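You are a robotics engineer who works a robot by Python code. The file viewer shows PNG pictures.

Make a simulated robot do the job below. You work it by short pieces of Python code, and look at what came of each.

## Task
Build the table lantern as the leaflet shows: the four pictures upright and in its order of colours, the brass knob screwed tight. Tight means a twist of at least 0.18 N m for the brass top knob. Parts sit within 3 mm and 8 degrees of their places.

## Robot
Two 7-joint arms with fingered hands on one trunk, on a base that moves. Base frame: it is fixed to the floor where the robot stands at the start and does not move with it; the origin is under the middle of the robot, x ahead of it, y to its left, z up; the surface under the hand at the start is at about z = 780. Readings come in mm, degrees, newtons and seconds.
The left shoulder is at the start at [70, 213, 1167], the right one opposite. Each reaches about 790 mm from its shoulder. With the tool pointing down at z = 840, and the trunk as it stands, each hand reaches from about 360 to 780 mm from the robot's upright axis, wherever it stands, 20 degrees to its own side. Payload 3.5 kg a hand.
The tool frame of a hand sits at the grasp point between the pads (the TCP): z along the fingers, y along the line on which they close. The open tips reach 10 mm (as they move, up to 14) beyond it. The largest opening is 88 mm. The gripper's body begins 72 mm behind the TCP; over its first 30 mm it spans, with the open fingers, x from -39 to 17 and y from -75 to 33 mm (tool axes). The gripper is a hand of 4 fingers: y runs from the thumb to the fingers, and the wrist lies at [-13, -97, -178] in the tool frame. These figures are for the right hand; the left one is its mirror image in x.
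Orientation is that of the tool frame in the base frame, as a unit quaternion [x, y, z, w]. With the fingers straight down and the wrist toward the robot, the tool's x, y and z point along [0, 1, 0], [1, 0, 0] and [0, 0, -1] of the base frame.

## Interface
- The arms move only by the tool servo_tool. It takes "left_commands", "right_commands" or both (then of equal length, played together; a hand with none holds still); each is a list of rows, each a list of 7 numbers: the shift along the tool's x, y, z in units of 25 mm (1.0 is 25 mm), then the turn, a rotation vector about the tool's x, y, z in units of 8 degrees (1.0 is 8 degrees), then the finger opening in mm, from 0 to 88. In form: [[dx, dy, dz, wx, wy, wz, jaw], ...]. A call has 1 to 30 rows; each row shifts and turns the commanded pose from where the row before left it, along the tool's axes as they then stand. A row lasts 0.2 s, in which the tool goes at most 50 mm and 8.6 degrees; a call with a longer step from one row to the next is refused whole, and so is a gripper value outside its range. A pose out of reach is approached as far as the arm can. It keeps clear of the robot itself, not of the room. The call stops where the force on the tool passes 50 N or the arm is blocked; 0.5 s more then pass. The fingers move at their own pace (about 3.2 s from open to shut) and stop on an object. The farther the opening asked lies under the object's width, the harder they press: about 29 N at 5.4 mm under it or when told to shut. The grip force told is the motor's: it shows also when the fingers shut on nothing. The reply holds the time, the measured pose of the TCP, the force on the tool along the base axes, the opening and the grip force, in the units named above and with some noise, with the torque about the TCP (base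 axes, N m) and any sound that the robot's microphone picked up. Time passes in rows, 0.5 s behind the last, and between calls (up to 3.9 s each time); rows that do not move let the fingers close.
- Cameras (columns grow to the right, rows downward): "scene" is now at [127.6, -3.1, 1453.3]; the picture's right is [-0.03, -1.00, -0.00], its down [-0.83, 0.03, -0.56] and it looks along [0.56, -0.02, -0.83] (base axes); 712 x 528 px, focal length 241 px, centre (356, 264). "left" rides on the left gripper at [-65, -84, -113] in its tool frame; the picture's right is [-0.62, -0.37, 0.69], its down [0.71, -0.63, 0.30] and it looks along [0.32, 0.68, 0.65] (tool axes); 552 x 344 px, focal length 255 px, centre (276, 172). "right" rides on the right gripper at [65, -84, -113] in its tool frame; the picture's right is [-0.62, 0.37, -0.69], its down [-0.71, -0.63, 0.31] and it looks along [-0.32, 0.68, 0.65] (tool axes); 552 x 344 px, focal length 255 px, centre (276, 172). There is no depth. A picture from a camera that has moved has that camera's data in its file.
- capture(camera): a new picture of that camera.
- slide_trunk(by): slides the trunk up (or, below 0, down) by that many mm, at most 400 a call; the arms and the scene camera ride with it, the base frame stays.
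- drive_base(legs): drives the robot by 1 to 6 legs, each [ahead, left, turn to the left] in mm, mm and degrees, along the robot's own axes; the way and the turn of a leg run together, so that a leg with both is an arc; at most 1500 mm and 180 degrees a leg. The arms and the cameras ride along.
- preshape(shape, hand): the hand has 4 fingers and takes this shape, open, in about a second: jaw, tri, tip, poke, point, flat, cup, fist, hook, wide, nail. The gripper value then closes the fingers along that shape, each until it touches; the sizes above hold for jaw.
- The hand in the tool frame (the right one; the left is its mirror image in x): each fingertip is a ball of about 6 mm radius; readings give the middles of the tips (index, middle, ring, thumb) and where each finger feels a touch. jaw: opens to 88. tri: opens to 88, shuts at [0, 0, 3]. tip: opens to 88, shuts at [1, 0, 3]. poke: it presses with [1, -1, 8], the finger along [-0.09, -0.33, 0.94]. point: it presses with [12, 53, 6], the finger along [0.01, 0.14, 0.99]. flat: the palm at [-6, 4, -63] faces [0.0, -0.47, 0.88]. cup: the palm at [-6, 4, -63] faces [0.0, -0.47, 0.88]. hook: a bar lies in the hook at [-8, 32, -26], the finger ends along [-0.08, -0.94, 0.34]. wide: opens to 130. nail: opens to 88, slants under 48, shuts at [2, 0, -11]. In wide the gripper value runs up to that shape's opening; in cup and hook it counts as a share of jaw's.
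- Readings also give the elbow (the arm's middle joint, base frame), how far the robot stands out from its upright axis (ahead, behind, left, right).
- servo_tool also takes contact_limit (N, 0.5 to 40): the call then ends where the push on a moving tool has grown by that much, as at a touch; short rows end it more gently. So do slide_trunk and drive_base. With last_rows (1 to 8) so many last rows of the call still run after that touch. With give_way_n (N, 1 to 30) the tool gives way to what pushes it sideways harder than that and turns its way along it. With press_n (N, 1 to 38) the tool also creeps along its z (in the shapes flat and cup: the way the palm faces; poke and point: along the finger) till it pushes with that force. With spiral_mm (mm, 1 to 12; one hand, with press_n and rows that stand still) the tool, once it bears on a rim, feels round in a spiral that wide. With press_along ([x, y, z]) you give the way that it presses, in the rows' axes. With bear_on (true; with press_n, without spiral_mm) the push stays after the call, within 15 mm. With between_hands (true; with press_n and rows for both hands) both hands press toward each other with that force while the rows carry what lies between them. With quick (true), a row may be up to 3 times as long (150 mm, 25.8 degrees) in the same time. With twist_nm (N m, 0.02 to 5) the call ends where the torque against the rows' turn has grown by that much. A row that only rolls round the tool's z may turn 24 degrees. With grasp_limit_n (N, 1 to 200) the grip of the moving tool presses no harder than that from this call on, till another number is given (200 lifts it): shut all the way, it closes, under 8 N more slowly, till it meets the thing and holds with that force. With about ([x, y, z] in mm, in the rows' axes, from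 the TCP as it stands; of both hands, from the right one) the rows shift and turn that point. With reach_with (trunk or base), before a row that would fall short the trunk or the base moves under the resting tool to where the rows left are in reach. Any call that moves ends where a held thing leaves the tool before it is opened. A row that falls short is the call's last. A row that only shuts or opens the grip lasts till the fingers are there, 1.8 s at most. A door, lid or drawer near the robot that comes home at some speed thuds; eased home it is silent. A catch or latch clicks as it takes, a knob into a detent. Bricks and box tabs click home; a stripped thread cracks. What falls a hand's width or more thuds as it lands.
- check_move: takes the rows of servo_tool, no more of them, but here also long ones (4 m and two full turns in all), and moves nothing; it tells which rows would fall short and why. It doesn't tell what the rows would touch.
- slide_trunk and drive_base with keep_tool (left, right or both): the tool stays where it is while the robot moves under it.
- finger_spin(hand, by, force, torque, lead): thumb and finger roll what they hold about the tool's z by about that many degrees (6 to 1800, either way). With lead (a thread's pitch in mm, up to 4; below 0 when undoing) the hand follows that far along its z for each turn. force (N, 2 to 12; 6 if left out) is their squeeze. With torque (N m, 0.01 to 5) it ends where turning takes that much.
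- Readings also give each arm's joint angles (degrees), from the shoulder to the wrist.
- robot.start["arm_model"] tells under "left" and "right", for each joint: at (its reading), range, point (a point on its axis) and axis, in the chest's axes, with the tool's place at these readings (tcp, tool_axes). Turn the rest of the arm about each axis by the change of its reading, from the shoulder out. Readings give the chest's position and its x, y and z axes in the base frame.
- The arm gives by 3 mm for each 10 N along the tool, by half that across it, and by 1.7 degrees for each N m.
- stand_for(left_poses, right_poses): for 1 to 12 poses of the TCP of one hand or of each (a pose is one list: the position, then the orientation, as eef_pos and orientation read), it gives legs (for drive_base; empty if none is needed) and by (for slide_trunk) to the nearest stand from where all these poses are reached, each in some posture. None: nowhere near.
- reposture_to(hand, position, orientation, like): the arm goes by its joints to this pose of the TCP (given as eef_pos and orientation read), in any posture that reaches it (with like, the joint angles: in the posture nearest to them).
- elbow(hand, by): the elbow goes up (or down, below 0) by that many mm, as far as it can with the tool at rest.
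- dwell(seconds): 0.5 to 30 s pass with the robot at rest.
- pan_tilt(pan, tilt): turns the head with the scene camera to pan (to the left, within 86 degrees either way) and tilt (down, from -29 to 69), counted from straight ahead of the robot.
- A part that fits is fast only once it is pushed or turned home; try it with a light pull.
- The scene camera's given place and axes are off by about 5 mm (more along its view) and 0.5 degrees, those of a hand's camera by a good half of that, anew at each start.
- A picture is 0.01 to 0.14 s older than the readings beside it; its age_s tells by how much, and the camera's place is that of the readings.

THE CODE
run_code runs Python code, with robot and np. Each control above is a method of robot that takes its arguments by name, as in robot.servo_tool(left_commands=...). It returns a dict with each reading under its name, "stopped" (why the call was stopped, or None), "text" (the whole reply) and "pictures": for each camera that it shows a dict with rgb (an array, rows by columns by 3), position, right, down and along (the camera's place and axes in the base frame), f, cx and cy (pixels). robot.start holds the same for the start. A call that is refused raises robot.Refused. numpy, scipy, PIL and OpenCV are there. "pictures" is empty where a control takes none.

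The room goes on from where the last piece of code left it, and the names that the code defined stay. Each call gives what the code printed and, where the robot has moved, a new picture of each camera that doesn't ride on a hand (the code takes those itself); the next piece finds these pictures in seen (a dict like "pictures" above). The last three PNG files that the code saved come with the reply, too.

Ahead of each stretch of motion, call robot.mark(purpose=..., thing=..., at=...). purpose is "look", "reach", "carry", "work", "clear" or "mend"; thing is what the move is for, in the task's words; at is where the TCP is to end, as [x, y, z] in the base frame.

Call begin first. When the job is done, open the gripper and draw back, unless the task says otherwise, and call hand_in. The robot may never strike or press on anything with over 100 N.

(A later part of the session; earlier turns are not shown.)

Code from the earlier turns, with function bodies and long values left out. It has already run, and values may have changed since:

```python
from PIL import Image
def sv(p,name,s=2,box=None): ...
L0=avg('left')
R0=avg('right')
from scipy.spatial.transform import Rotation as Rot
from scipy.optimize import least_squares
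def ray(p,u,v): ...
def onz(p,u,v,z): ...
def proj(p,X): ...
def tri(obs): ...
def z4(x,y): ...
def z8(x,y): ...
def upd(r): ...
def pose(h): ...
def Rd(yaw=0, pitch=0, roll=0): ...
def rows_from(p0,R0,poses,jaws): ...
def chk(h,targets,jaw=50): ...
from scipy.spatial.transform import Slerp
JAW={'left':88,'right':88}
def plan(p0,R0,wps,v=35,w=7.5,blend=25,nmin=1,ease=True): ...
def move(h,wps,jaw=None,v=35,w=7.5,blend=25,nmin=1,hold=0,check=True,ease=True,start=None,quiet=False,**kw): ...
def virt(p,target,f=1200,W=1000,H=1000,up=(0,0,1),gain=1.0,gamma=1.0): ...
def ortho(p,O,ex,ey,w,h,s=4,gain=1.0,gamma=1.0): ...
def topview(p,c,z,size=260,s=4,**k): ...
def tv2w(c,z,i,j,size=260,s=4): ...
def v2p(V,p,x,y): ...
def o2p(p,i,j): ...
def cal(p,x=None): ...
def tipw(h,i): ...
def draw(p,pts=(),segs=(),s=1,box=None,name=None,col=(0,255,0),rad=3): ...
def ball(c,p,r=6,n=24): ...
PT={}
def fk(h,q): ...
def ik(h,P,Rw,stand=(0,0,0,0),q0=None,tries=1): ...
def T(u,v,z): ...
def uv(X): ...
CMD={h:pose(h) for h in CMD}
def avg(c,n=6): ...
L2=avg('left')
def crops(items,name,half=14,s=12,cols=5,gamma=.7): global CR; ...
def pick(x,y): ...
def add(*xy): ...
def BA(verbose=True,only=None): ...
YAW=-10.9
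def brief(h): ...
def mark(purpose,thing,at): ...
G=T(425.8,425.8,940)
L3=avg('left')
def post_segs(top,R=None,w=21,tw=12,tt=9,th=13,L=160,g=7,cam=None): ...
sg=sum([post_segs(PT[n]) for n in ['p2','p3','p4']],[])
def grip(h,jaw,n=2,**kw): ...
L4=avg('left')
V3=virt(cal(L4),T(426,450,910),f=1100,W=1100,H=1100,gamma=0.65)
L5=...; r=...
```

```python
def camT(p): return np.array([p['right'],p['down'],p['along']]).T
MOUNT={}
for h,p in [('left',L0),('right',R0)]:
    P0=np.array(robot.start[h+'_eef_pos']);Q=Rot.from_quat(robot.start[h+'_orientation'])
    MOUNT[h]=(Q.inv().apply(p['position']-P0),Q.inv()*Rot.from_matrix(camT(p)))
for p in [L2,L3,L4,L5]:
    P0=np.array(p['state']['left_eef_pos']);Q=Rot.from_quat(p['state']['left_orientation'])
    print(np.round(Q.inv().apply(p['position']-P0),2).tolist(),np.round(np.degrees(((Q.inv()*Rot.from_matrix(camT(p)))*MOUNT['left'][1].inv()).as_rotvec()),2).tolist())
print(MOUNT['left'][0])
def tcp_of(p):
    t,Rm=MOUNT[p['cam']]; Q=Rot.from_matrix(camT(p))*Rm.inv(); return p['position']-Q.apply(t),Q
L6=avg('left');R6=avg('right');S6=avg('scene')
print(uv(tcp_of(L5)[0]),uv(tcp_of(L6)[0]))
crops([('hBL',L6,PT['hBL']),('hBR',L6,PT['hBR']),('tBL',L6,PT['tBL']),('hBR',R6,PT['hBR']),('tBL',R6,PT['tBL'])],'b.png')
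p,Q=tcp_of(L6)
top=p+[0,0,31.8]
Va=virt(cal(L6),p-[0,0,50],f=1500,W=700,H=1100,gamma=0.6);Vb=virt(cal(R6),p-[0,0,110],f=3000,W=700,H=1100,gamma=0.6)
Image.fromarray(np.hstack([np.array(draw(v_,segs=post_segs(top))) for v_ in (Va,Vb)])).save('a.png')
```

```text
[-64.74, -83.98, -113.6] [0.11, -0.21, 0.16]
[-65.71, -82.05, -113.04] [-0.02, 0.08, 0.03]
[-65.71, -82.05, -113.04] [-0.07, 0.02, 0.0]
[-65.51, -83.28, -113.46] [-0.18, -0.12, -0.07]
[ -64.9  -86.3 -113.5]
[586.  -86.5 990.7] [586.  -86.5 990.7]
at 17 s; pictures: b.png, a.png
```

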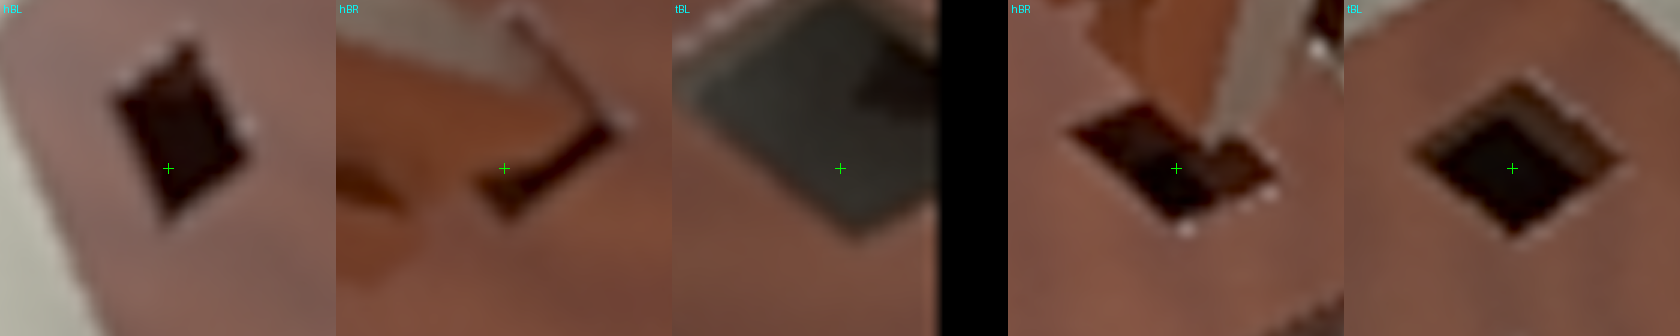

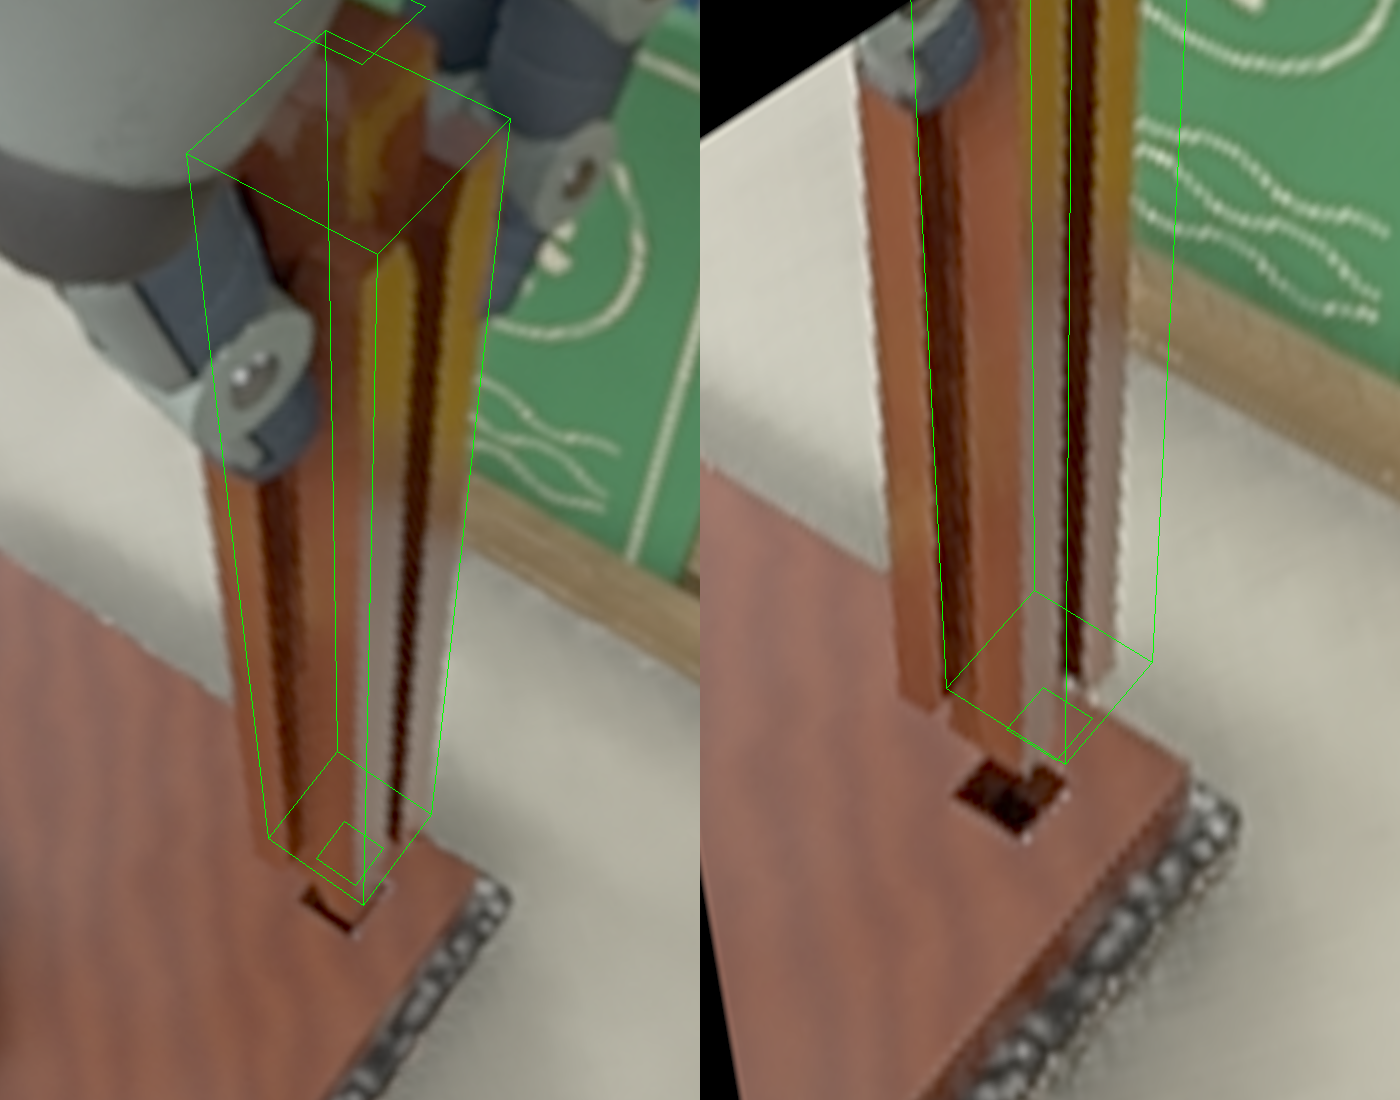

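```python
from scipy.ndimage import map_coordinates, gaussian_filter1d
def samp(p,uv_):
    if '_g' not in p: p['_g']=255*(np.asarray(p['rgb'],float)/255)**0.8
    return np.stack([map_coordinates(p['_g'][...,c],[uv_[...,1]-.5,uv_[...,0]-.5],order=1,mode='nearest') for c in range(3)],-1)
def find_edges(p,A,B,n,rng,pol=0,thr=4):
    a,b=proj(p,A),proj(p,B); t=(b-a)/np.linalg.norm(b-a); nn=np.array([-t[1],t[0]])
    c=a+np.linspace(0,1,n)[:,None]*(b-a); s=np.arange(-rng-2,rng+2.01,.25)
    I=np.mean([samp(p,c[:,None]+s[None,:,None]*nn+k*t) for k in(-1,0,1)],0)
    g=gaussian_filter1d(I,2.4,axis=1,order=1)*4; m=np.linalg.norm(g,axis=-1)
    m=m*np.exp(-(s/(1.6*rng))**2); out=[]
    H,W=p['rgb'].shape[:2]
    for i in range(n):
        mm=np.where(abs(s)<=rng,m[i],0); k=mm.argmax()
        if mm[k]<thr or m[i,k-1]>m[i,k] or m[i,k+1]>m[i,k]: continue
        y0,y1,y2=m[i,k-1:k+2]; d=.5*(y0-y2)/(y0-2*y1+y2-1e-9); q=c[i]+(s[k]+d*.25)*nn
        if 2<q[0]<W-2 and 2<q[1]<H-2: out.append(q)
    return np.array(out).reshape(-1,2)
def efit(model,x0,sig,rngs=(4,2.5,1.5,1.5),verbose=True):
    """model(x)-> list of (pic,A,B,n)"""
    x=np.array(x0,float); x0=x.copy(); sig=np.array(sig,float)
    for rg in rngs:
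        E=[find_edges(p,A,B,n,rg) for p,A,B,n in model(x)]
        def res(x):
            o=[(x-x0)/sig]
            for (p,A,B,n),e in zip(model(x),E):
                a,b=proj(p,A),proj(p,B); t=(b-a)/np.linalg.norm(b-a); o.append(((e-a)@np.array([-t[1],t[0]]))/0.5)
            return np.concatenate(o)
        s=least_squares(res,x,loss='soft_l1'); x=s.x
    sd=np.sqrt(np.diag(np.linalg.inv(s.jac.T@s.jac)))
    if verbose: print('fit',np.round(x,2).tolist(),'sd',np.round(sd,2).tolist(),'rms px',round(float(np.sqrt(np.mean(s.fun[len(x):]**2))*.5),2),'n',sum(map(len,E)))
    return x
RT=Rot.from_euler('z',YAW,degrees=True)
def frame(x):
    # x: u,v,z, rot about u, about v, about z (deg)
    R=RT*Rot.from_rotvec(np.radians(x[3:6])); o=T(*x[:3]); return lambda a,b,c:o+R.apply([a,b,c])
def post_model(p,z0=-32,L=160):
    # origin: centre at rib top
    def m(x):
        f=frame(x); w,g=x[6]/2,x[7]/2; o=[]
        for a,b,zs in [(-w,w,z0),(-w,g,z0),(-w,-g,z0),(-g,-w,-12),(g,-w,-12),(w,-w,z0-8),(-w,-w,-20)]:
            o.append((p,f(a,b,zs),f(a,b,-L+4),20))
        return o
    return m
def show(models,xs,views,name):
    ims=[]
    for V_ in views:
        ims.append(np.array(draw(V_,segs=[(A,B) for m,x in zip(models,xs) for p,A,B,n in m(x) if np.allclose(p['position'],V_['position'])])))
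    Image.fromarray(np.hstack(ims)).save(name)
c3,c6,r6=cal(L3),cal(L6),cal(R6)
x3=efit(post_model(c3),[426,425.3,958.3,0,0,0,21,6.5],[1.5,1.5,.01,1,1,3,1,1])
x6=efit(post_model(c6),[584.5,-86,1009.5,0,0.5,0,x3[6],x3[7]],[3,3,.01,3,3,5,.01,.01],rngs=(5,3,2,1.5,1.5))
x6r=efit(post_model(r6,-45),[582,-83,1009.5,0,0.5,0,x3[6],x3[7]],[3,3,.01,3,3,5,.01,.01],rngs=(4,3,2,1.5,1.5))
show([post_model(c3),post_model(c6),post_model(r6)],[x3,x6,x6r],[virt(c3,T(426,426,890),f=1400,W=560,H=1100,gamma=.6),virt(c6,p-[0,0,50],f=1400,W=560,H=1100,gamma=0.6),virt(r6,p-[0,0,110],f=3000,W=560,H=1100,gamma=0.6)],'a.png')
Cb=T(515,-14,0)
Image.fromarray(np.hstack([topview(c6,Cb,815,210,4,gamma=.6),topview(r6,Cb,815,210,4,gamma=.6)])).save('b.png')
```

```text
fit [426.17, 424.66, 958.3, -0.01, -0.14, 0.53, 21.89, 5.18] sd [1.22, 0.94, 0.01, 0.29, 0.4, 0.33, 0.37, 0.15] rms px 0.28 n 131
fit [583.09, -87.07, 1009.5, 0.12, 0.25, -0.0, 21.89, 5.18] sd [0.63, 0.44, 0.01, 0.3, 0.43, 0.31, 0.01, 0.01] rms px 0.39 n 137
fit [581.22, -83.24, 1009.5, 0.15, 0.18, 0.62, 21.88, 5.18] sd [1.35, 1.02, 0.01, 0.62, 0.83, 0.36, 0.01, 0.01] rms px 0.25 n 140
at 17 s; pictures: a.png, b.png
```

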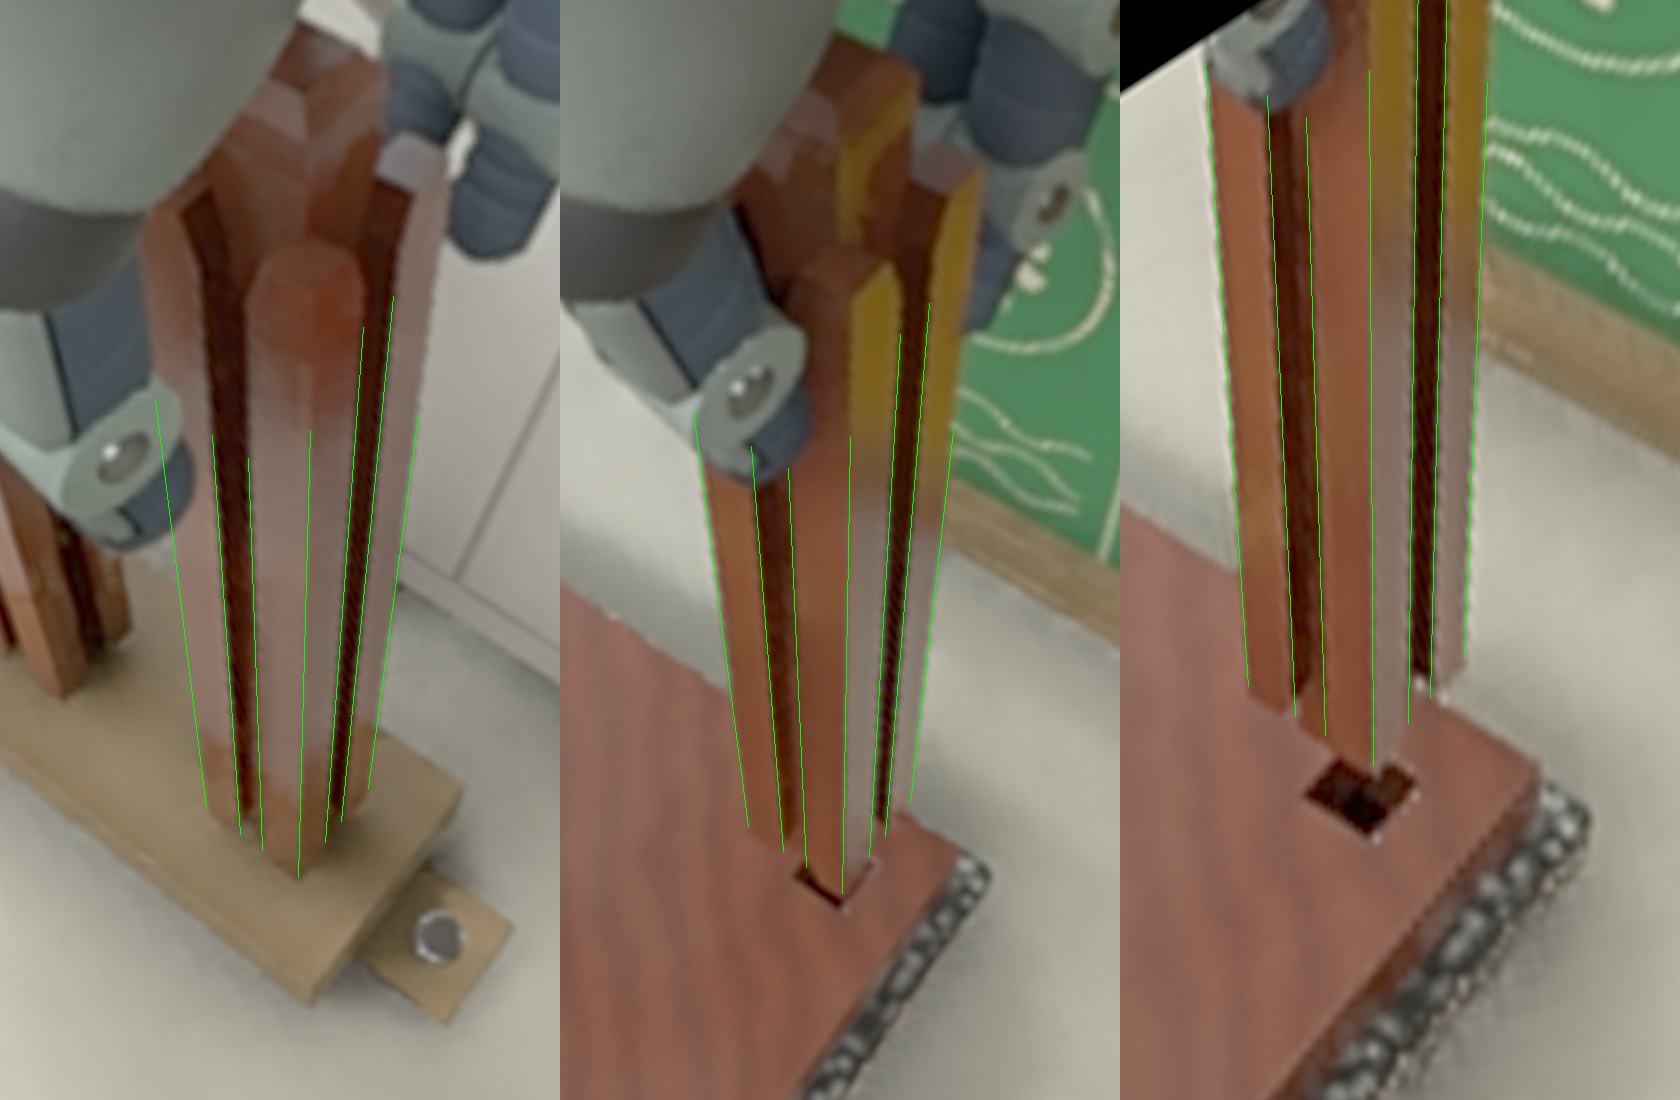

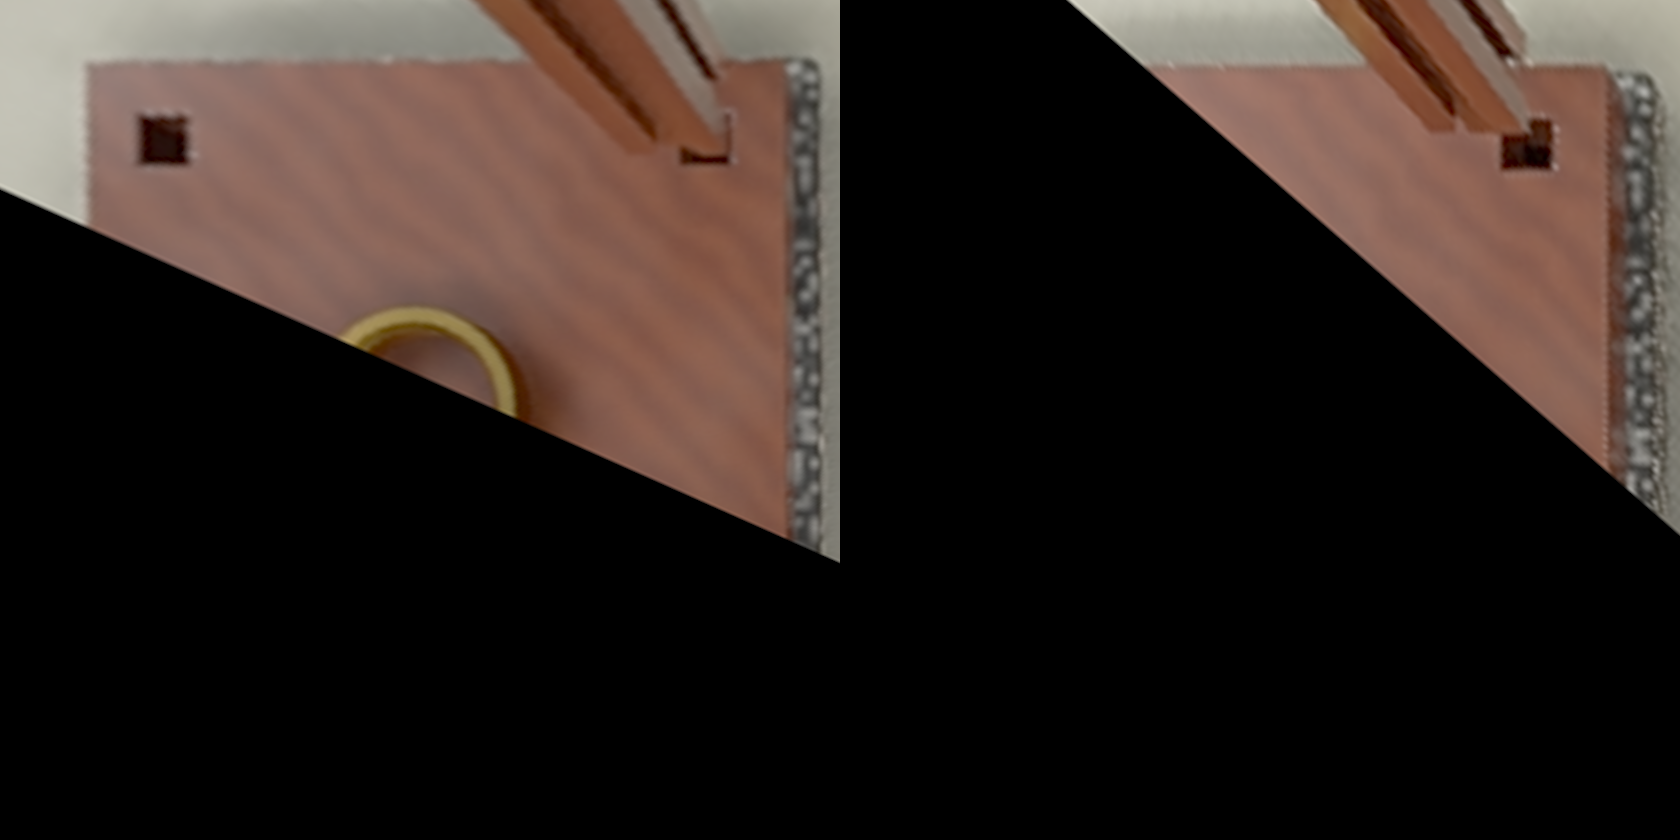

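```python
P0=CMD['left'][0]+T(2.6,1.2,0)
r=move('left',[(P0+[0,0,-12],None),(P0+[0,0,-43],None)],v=5,blend=4,contact_limit=5)
print(uv(P0))
L7=avg('left');R7=avg('right'); p=pose('left')[0]
Image.fromarray(np.hstack([virt(cal(L7),p-[0,0,60],f=1400,W=700,H=900,gamma=0.6)['rgb'],virt(cal(R7),p-[0,0,110],f=3000,W=700,H=900,gamma=0.6)['rgb']]).astype('uint8')).save('a.png')
```

```text
left t 19.5 uvz [585.9 -83.7 955.5] ypr [-11.   -0.1   0.1] Fuv [-0.6  0.2  1.6] Muv [-0.02, -0.02, 0.0] w 14.5 g 22.4 stop stopped in row 10 (left hand): the force on the tool changed by as much as was asked; the commanded pose now lies on the row's line, as far along as the tool got
     left_fingertips: [[-8.0, 12.6, 3.7], [6.1, 12.4, 2.7], [21.8, -2.8, -54.7], [-1.8, -14.5, 2.1]]
     left_touch: [[-8.1, 10.1, 2.6], [6.1, 10.0, 3.5], -, [-0.7, -11.6, 2.1]]
     stopped in row 10 (left hand): the force on the tool changed by as much as was asked; the commanded pose now lies on the row's line, as far along as the tool got
[584.9 -81.  990. ]
at 19 s; pictures: scene, a.png
```

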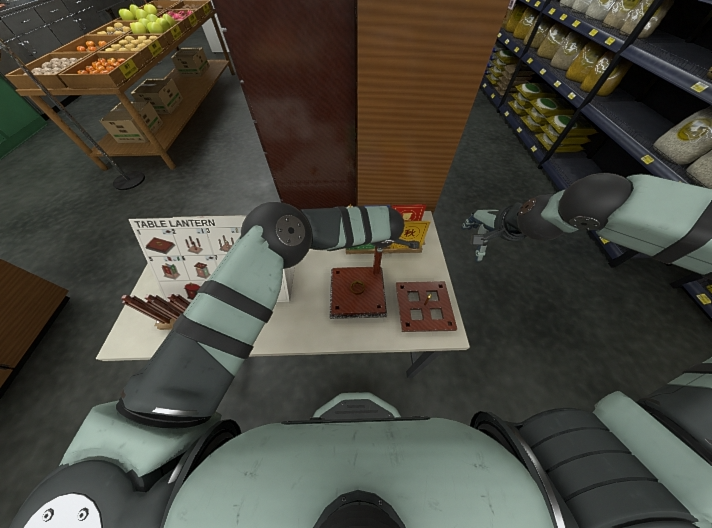

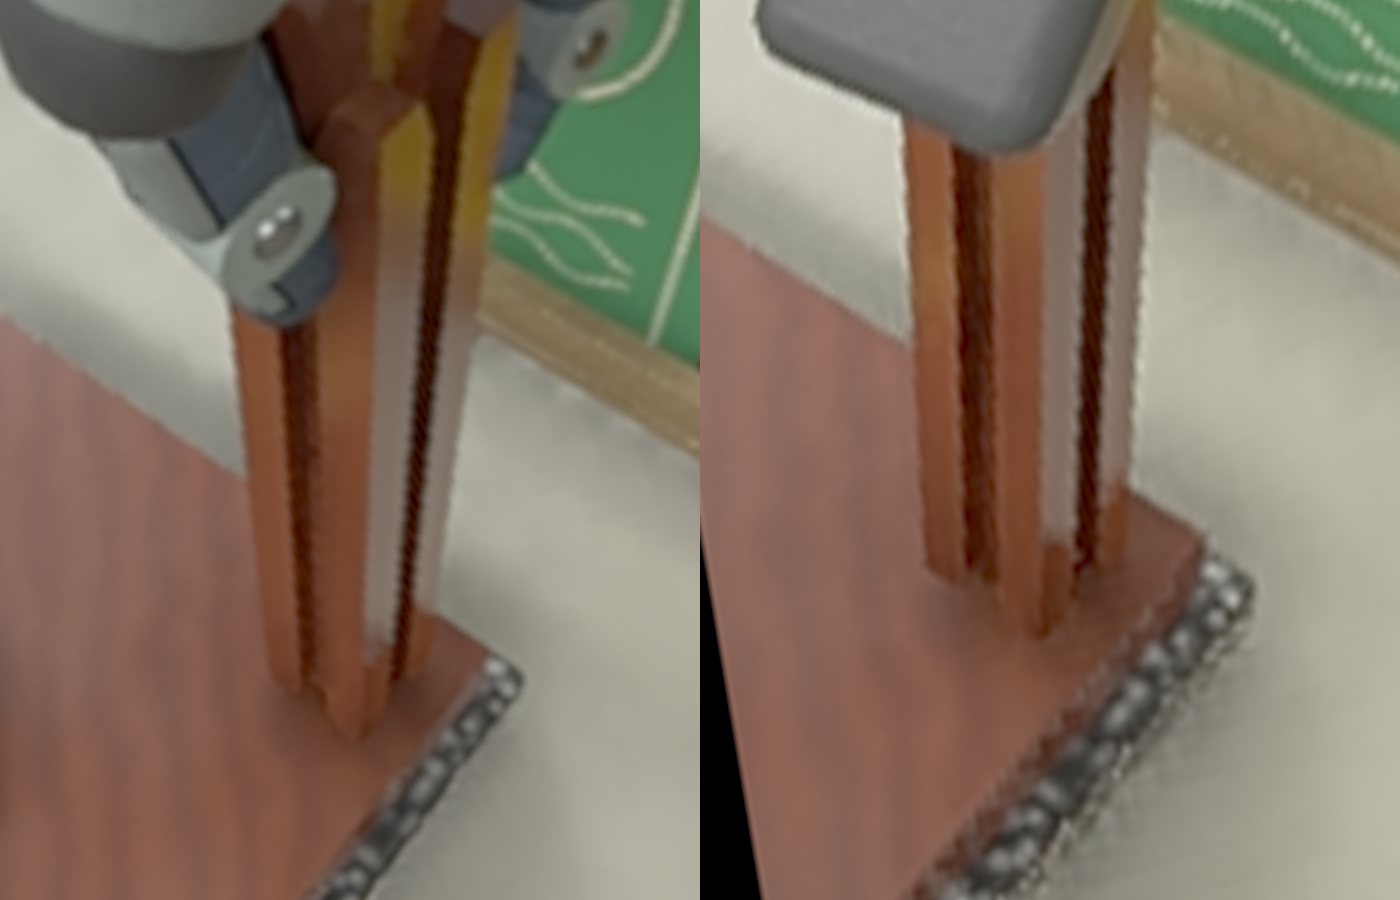

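```python
CMD['left']=(np.array([P0[0],P0[1],955.0]),Rd(YAW))
def move(h,wps,jaw=None,v=35,w=7.5,blend=25,nmin=1,hold=0,check=True,ease=True,quiet=False,**kw):
    p0,R0=CMD[h]
    poses=plan(p0,R0,wps,v,w,blend,nmin,ease)
    poses+= [poses[-1]]*hold
    if jaw is None: jaw=JAW[h]
    jaws=[jaw]*len(poses) if np.isscalar(jaw) else (list(jaw)+[jaw[-1]]*len(poses))[:len(poses)]
    rows=rows_from(p0,R0,poses,jaws)
    for i in range(0,len(rows),30):
        part=rows[i:i+30]
        if check:
            c=robot.check_move(**{h+'_commands':part})
            if 'every row is in reach' not in c['text']:
                print('NOT MOVED:',c['text']); return {'stopped':'not moved'}
        off=CMD[h][0]-pose(h)[0]; seq=[CMD[h]]+poses[i:i+30]
        r=upd(robot.servo_tool(**{h+'_commands':part},**kw))
        JAW[h]=part[-1][-1]
        m=pose(h)[0]+off
        if any(k in kw for k in ['give_way_n','spiral_mm','twist_nm']):
            CMD[h]=(m,pose(h)[1])
        elif 'press_n' in kw:
            a=seq[-1][1].apply(kw.get('press_along',[0,0,1])); a=a/np.linalg.norm(a)
            CMD[h]=(seq[-1][0]+a*((m-seq[-1][0])@a),seq[-1][1])
        elif r['stopped']:
            best=None
            for (a,Ra),(b,Rb) in zip(seq[:-1],seq[1:]):
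                t=np.clip((m-a)@(b-a)/max((b-a)@(b-a),1e-9),0,1); q=a+t*(b-a); d=np.linalg.norm(q-m)
                if best is None or d<best[0]: best=(d,q,Slerp([0,1],Rot.concatenate([Ra,Rb]))(t))
            CMD[h]=best[1:]
        else: CMD[h]=seq[-1]
        if r['stopped']: break
    if not quiet: brief(h)
    return r
def press(h,n,rows=4,**kw):
    return move(h,[(CMD[h][0],None)],nmin=rows,check=False,press_n=n,**kw)
mark('work','first corner post',CMD['left'][0])
r=press('left',12,5)
```

```text
left t 20.8 uvz [585.5 -83.2 954.8] ypr [-10.7   0.3  -0.1] Fuv [-0.9  0.4 11.1] Muv [-0.03, 0.05, 0.01] w 14.7 g 22.6 stop None
     left_mean force: [-0.87, 0.61, 9.08]
     left_fingertips: [[-8.0, 12.6, 3.7], [6.1, 12.4, 2.7], [21.8, -2.8, -54.7], [-0.1, -12.7, 2.7]]
     left_touch: [[-7.4, 10.8, 3.4], [6.4, 10.6, 2.3], -, [-0.9, -11.2, 2.5]]
at 21 s; pictures: scene
```

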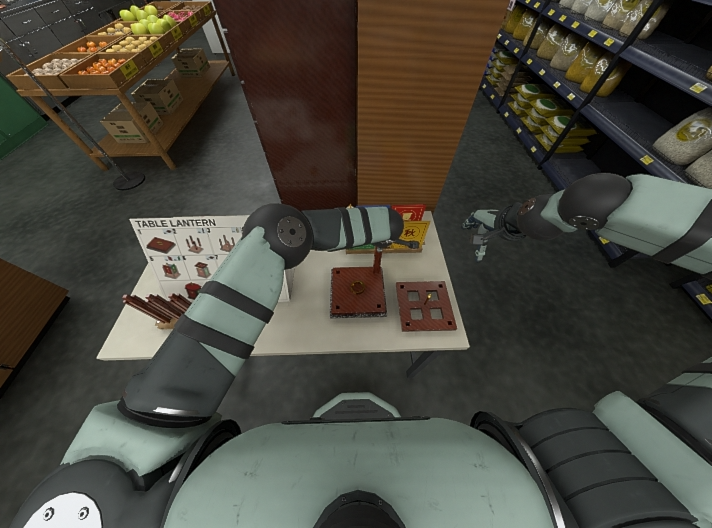

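```python
r=move('left',[(CMD['left'][0]+[0,0,2.5],None)],v=1.2,hold=3,check=False)
```

```text
left t 22.3 uvz [586.  -83.1 955. ] ypr [-10.9   0.2   0. ] Fuv [-1.4 -0.6  9.7] Muv [0.01, 0.04, 0.01] w 14.8 g 22.1 stop None
     left_mean force: [-0.6, 0.16, 8.86]
     left_fingertips: [[-8.0, 12.6, 3.7], [6.1, 12.4, 2.7], [21.8, -2.8, -54.7], [-0.1, -12.7, 2.7]]
     left_touch: [[-8.2, 10.2, 2.3], [6.1, 10.0, 3.0], -, [-0.7, -11.8, 2.2]]
at 22 s; pictures: scene
```

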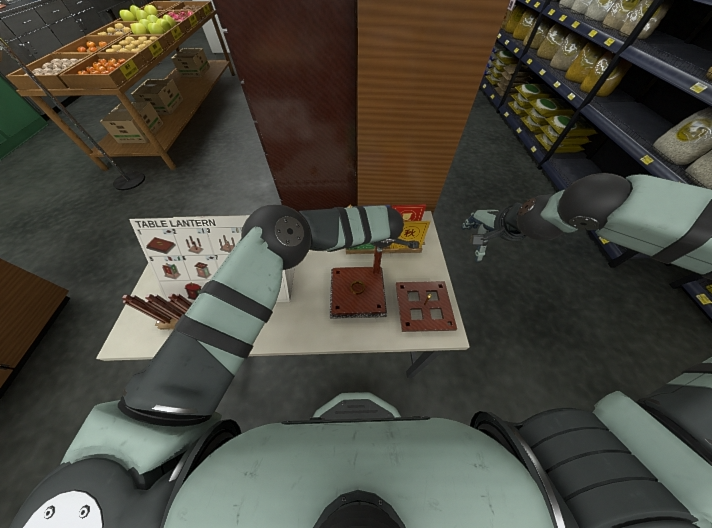

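```python
r=move('left',[(CMD['left'][0]+[0,0,5],None)],v=2,hold=2,check=False)
```

```text
left t 24.4 uvz [584.1 -81.1 957.9] ypr [-10.9  -0.    0. ] Fuv [ 0.6 -0.1 -0.4] Muv [0.04, -0.02, 0.01] w 14.0 g 22.0 stop None
     left_mean force: [0.16, 0.07, -0.37]
     left_fingertips: [[-8.5, 12.9, 2.5], [6.6, 14.2, 2.8], [21.8, -2.8, -54.7], [-0.1, -12.7, 2.7]]
     left_touch: [[-9.3, 9.9, 3.8], [7.0, 9.8, 3.5], -, [0.0, -11.8, 1.9]]
at 24 s; pictures: scene
```

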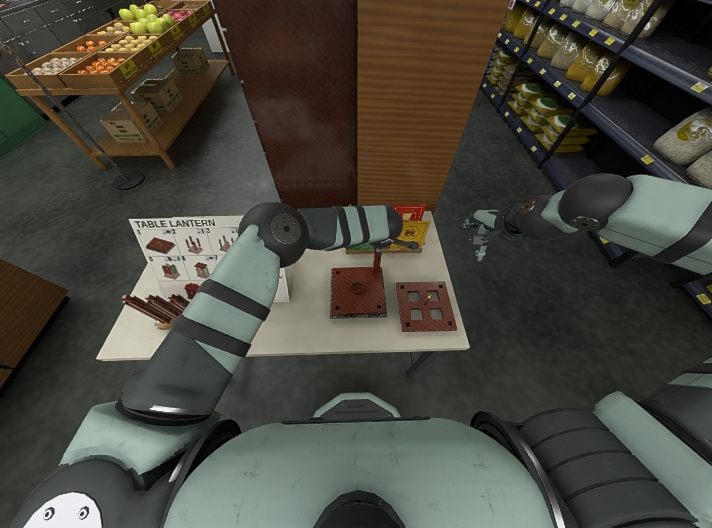

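```python
r=press('left',22,6)
L7b=avg('left');R7b=avg('right'); p=pose('left')[0]
c7,r7=cal(L7b),cal(R7b)
W_,G_=21.9,5.2
x7=efit(post_model(c7),[*uv(p)[:2],p[2]+19,0,0,0,W_,G_],[3,3,.01,3,3,5,.01,.01],rngs=(5,3,2,1.5,1.5))
Va=virt(c7,p-[0,0,130],f=4000,W=800,H=800,gamma=0.6);Vb=virt(r7,p-[0,0,130],f=6000,W=800,H=800,gamma=0.6)
Image.fromarray(np.hstack([Va['rgb'],Vb['rgb']]).astype('uint8')).save('a.png')
```

```text
left t 26.0 uvz [586.8 -82.  953.6] ypr [-10.7   0.6  -0.4] Fuv [-2.7 -0.5 21.9] Muv [-0.05, 0.11, 0.01] w 13.3 g 21.7 stop None
     left_mean force: [-0.99, -0.63, 15.24]
     left_fingertips: [[-8.7, 12.3, 2.8], [7.0, 11.5, 3.7], [21.8, -2.8, -54.7], [0.2, -11.8, 1.8]]
     left_touch: [[-7.7, 8.6, 3.7], [7.7, 8.8, 2.9], -, [0.3, -11.8, 0.9]]
fit [585.29, -83.45, 972.6, -0.09, 0.38, -0.94, 21.9, 5.2] sd [0.62, 0.43, 0.01, 0.3, 0.41, 0.31, 0.01, 0.01] rms px 0.37 n 137
at 26 s; pictures: scene, a.png
```

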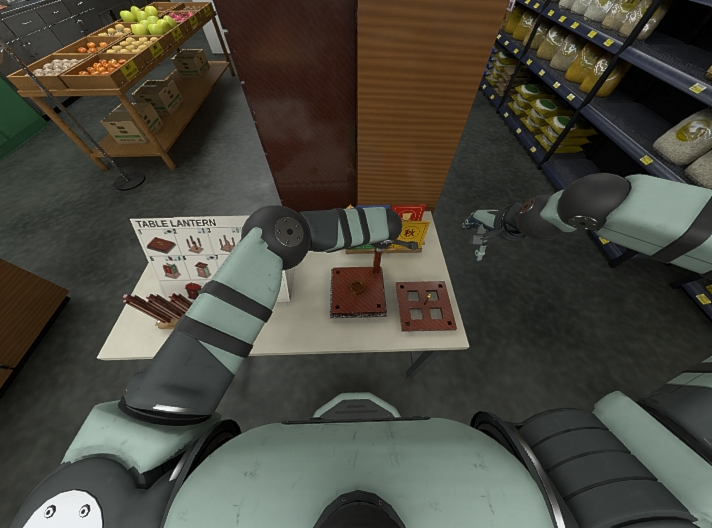

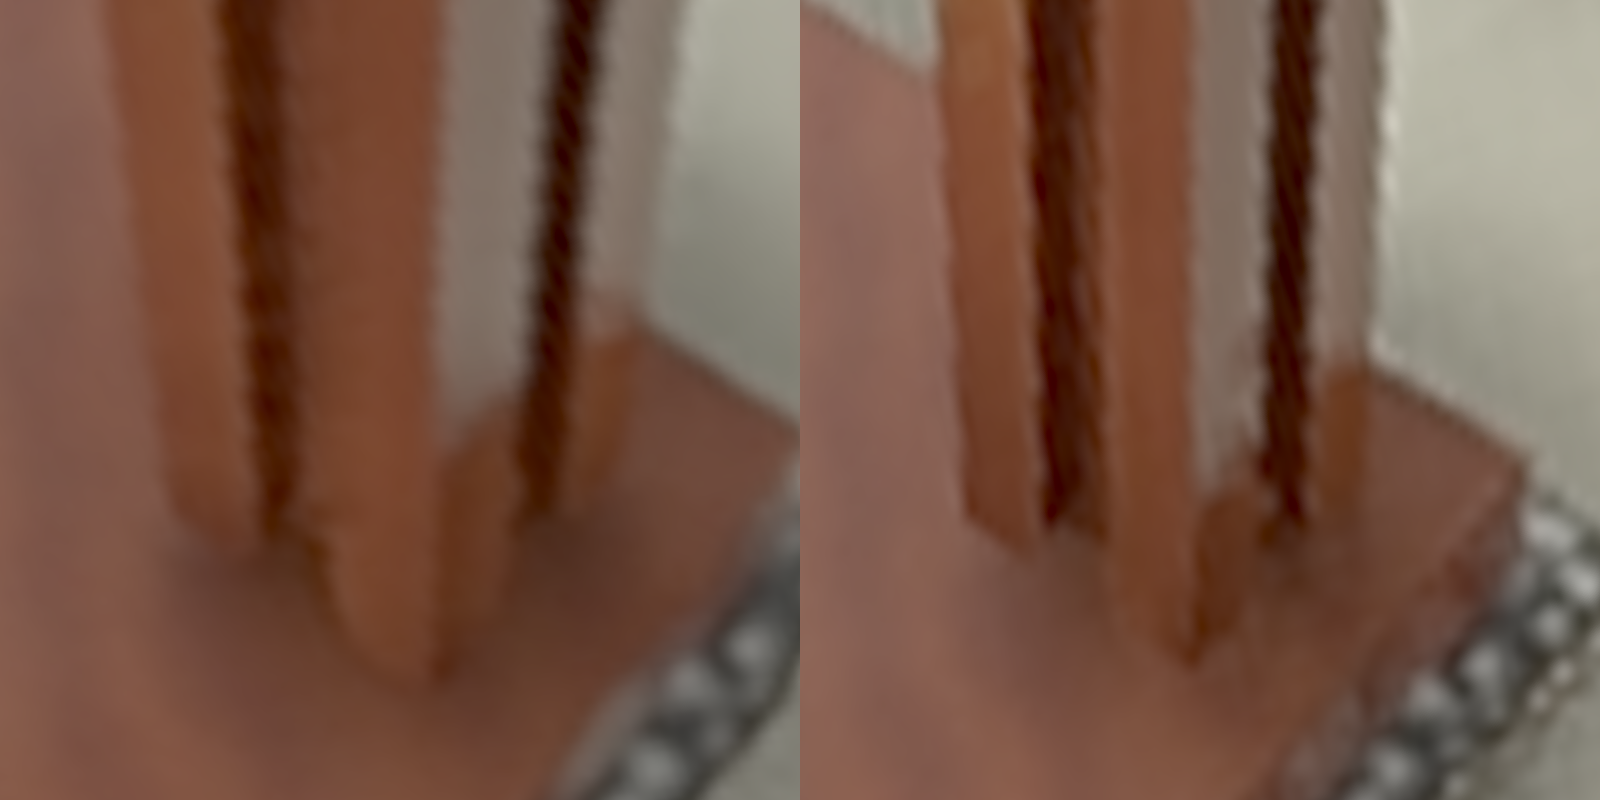

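```python
mark('clear','first corner post',T(584,-81,1020))
r=move('left',[(CMD['left'][0]+[0,0,9],None)],v=4.5,hold=2,jaw=[0,0,42,42],check=False)
CMD['left']=(np.array([*CMD['left'][0][:2],pose('left')[0][2]]),Rd(YAW))
r=move('left',[(CMD['left'][0]+[0,0,65],None)],v=22)
L8=avg('left');R8=avg('right');S8=avg('scene')
print(uv(CMD['left'][0]))
sv(L8,'a.png',2.5);sv(R8,'b.png',2)
```

```text
left t 28.2 uvz [583.  -79.7 951. ] ypr [-10.7  -0.    0.2] Fuv [ 0.5 -0.1 -0.6] Muv [-0.03, -0.01, -0.03] w 43.5 g 0.0 stop None
     left_mean force: [0.13, 0.01, 0.17]
     left_fingertips: [[-6.6, 27.3, 4.2], [8.0, 26.6, 3.1], [20.5, -6.0, -46.6], [0.4, -29.1, 3.3]]
left t 30.0 uvz [ 584.4  -79.8 1016.3] ypr [-10.7  -0.    0. ] Fuv [ 0.4 -0.6  0.6] Muv [0.0, 0.0, 0.01] w 42.8 g 0.0 stop None
     left_fingertips: [[-6.6, 27.3, 4.2], [8.0, 26.6, 3.1], [20.5, -6.0, -46.6], [0.4, -29.1, 3.3]]
[ 584.9  -81.  1016. ]
at 30 s; pictures: scene, a.png, b.png
```

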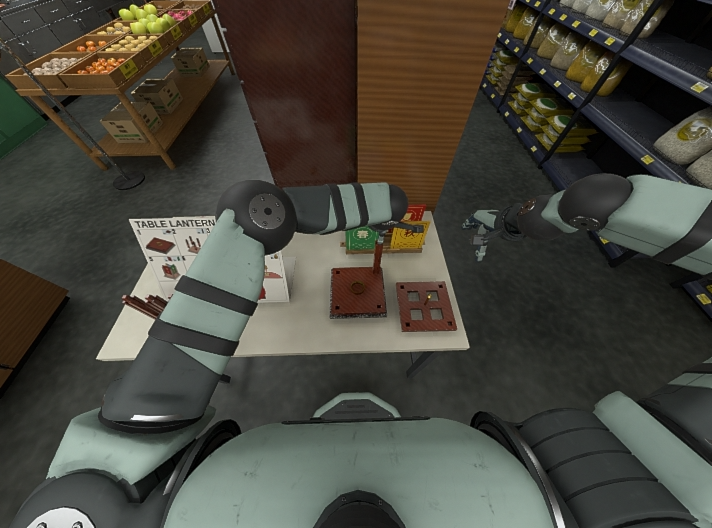

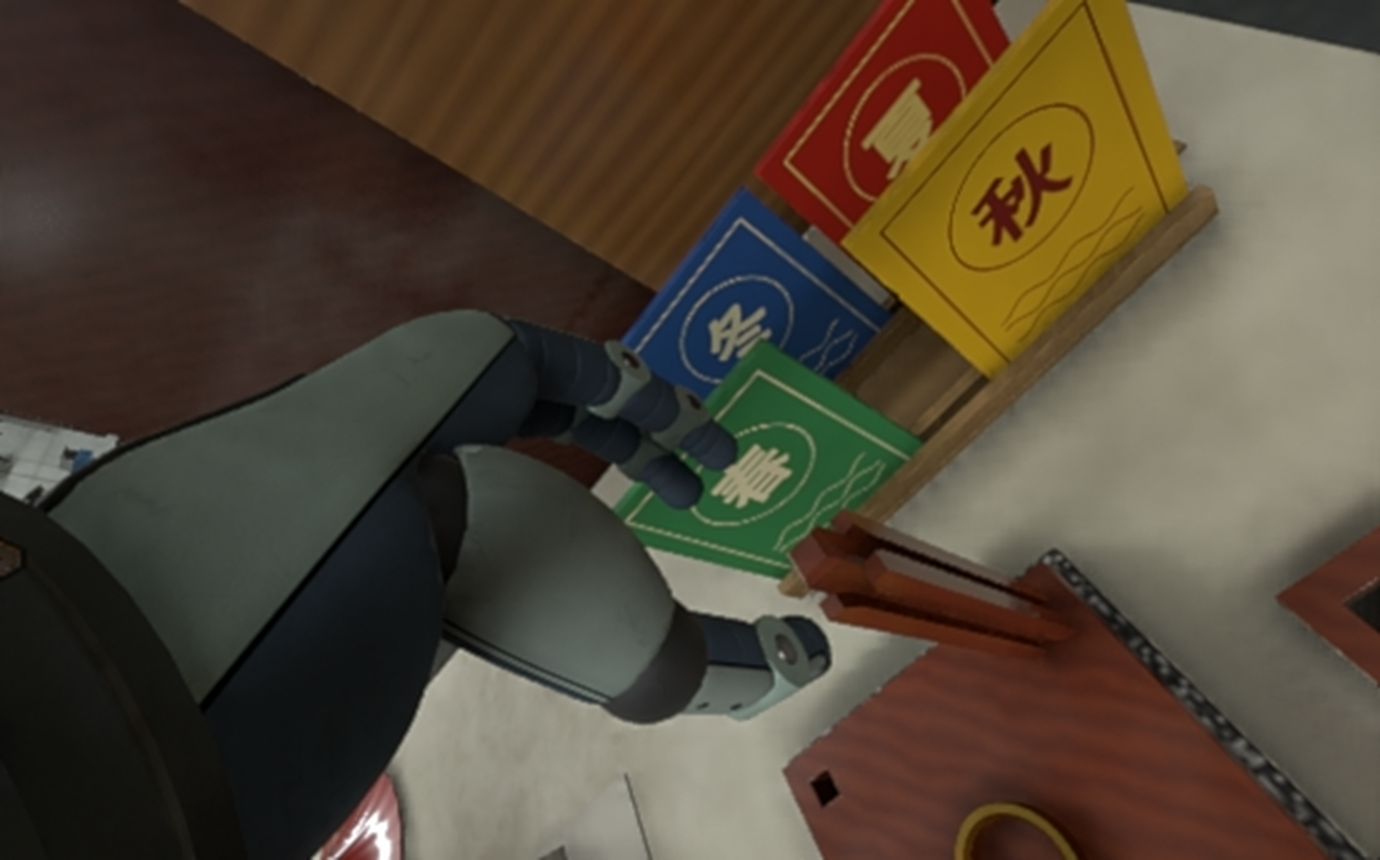

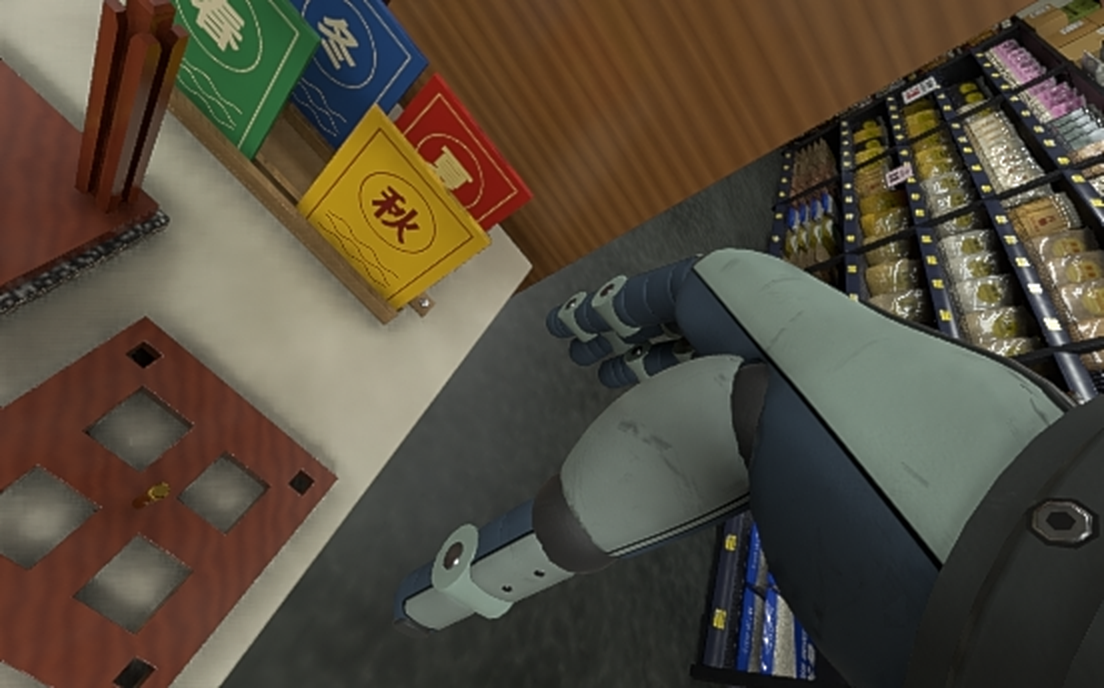

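```python
def hole_model(p,a=12.6):
    def m(x):
        f=frame([x[0],x[1],x[2],0,0,0]); h=x[3]/2; c=[(h,h),(h,-h),(-h,-h),(-h,h)]; o=[]
        for i in range(4):
            A,B=f(*c[i],0),f(*c[(i+1)%4],0); o.append((p,A+.25*(B-A),B-.25*(B-A),4))
        return o
    return m
ZB=816.5
for p in (L6,L7,L7b,L8): efit(hole_model(cal(p)),[584.5,51,ZB,12.6],[5,5,.01,.5])
x8=efit(post_model(cal(L8),-12),[584,-82,974,0,0,0,W_,G_],[3,3,.01,3,3,5,.01,.01],rngs=(4,3,2,1.5,1.5))
G=T(425.3,484.5,940)
mark('reach','second corner post',G)
move('left',[(T(450,250,1030),None),(G+[0,0,85],Rd(YAW)),(G,None)],jaw=42,v=38,blend=35)
L9=avg('left');c=cal(L9)
x=efit(post_model(c),[*uv(G)[:2],958.3,0,0,0,W_,G_],[3,3,.01,1,1,3,.01,.01],rngs=(5,3,2,1.5,1.5))
show([post_model(c)],[x],[virt(c,G-[0,0,40],f=1200,W=1000,H=1000,gamma=.6)],'a.png')
```

```text
fit [584.38, 49.15, 816.5, 12.18] sd [0.2, 0.26, 0.01, 0.29] rms px 0.06 n 16
fit [584.42, 50.06, 816.5, 12.27] sd [0.18, 0.25, 0.01, 0.27] rms px 0.05 n 16
fit [584.71, 50.63, 816.5, 12.38] sd [0.18, 0.25, 0.01, 0.26] rms px 0.06 n 16
fit [584.95, 49.54, 816.5, 12.18] sd [0.21, 0.27, 0.01, 0.3] rms px 0.1 n 16
fit [592.71, -76.71, 974.0, 0.13, -0.39, 7.46, 21.9, 5.2] sd [0.91, 0.69, 0.01, 0.41, 0.61, 0.47, 0.01, 0.01] rms px 0.62 n 121
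left t 35.4 uvz [424.7 485.8 938.4] ypr [-10.7  -0.    0. ] Fuv [-0.7  0.1 -0.6] Muv [0.02, 0.0, -0.02] w 42.8 g 0.0 stop None
     left_fingertips: [[-6.6, 27.3, 4.2], [8.0, 26.6, 3.1], [20.5, -6.0, -46.6], [0.4, -29.1, 3.3]]
fit [424.93, 483.8, 958.3, -0.06, -0.21, -0.02, 21.9, 5.2] sd [0.55, 0.38, 0.01, 0.26, 0.37, 0.32, 0.01, 0.01] rms px 0.28 n 135
at 35 s; pictures: scene, a.png
```

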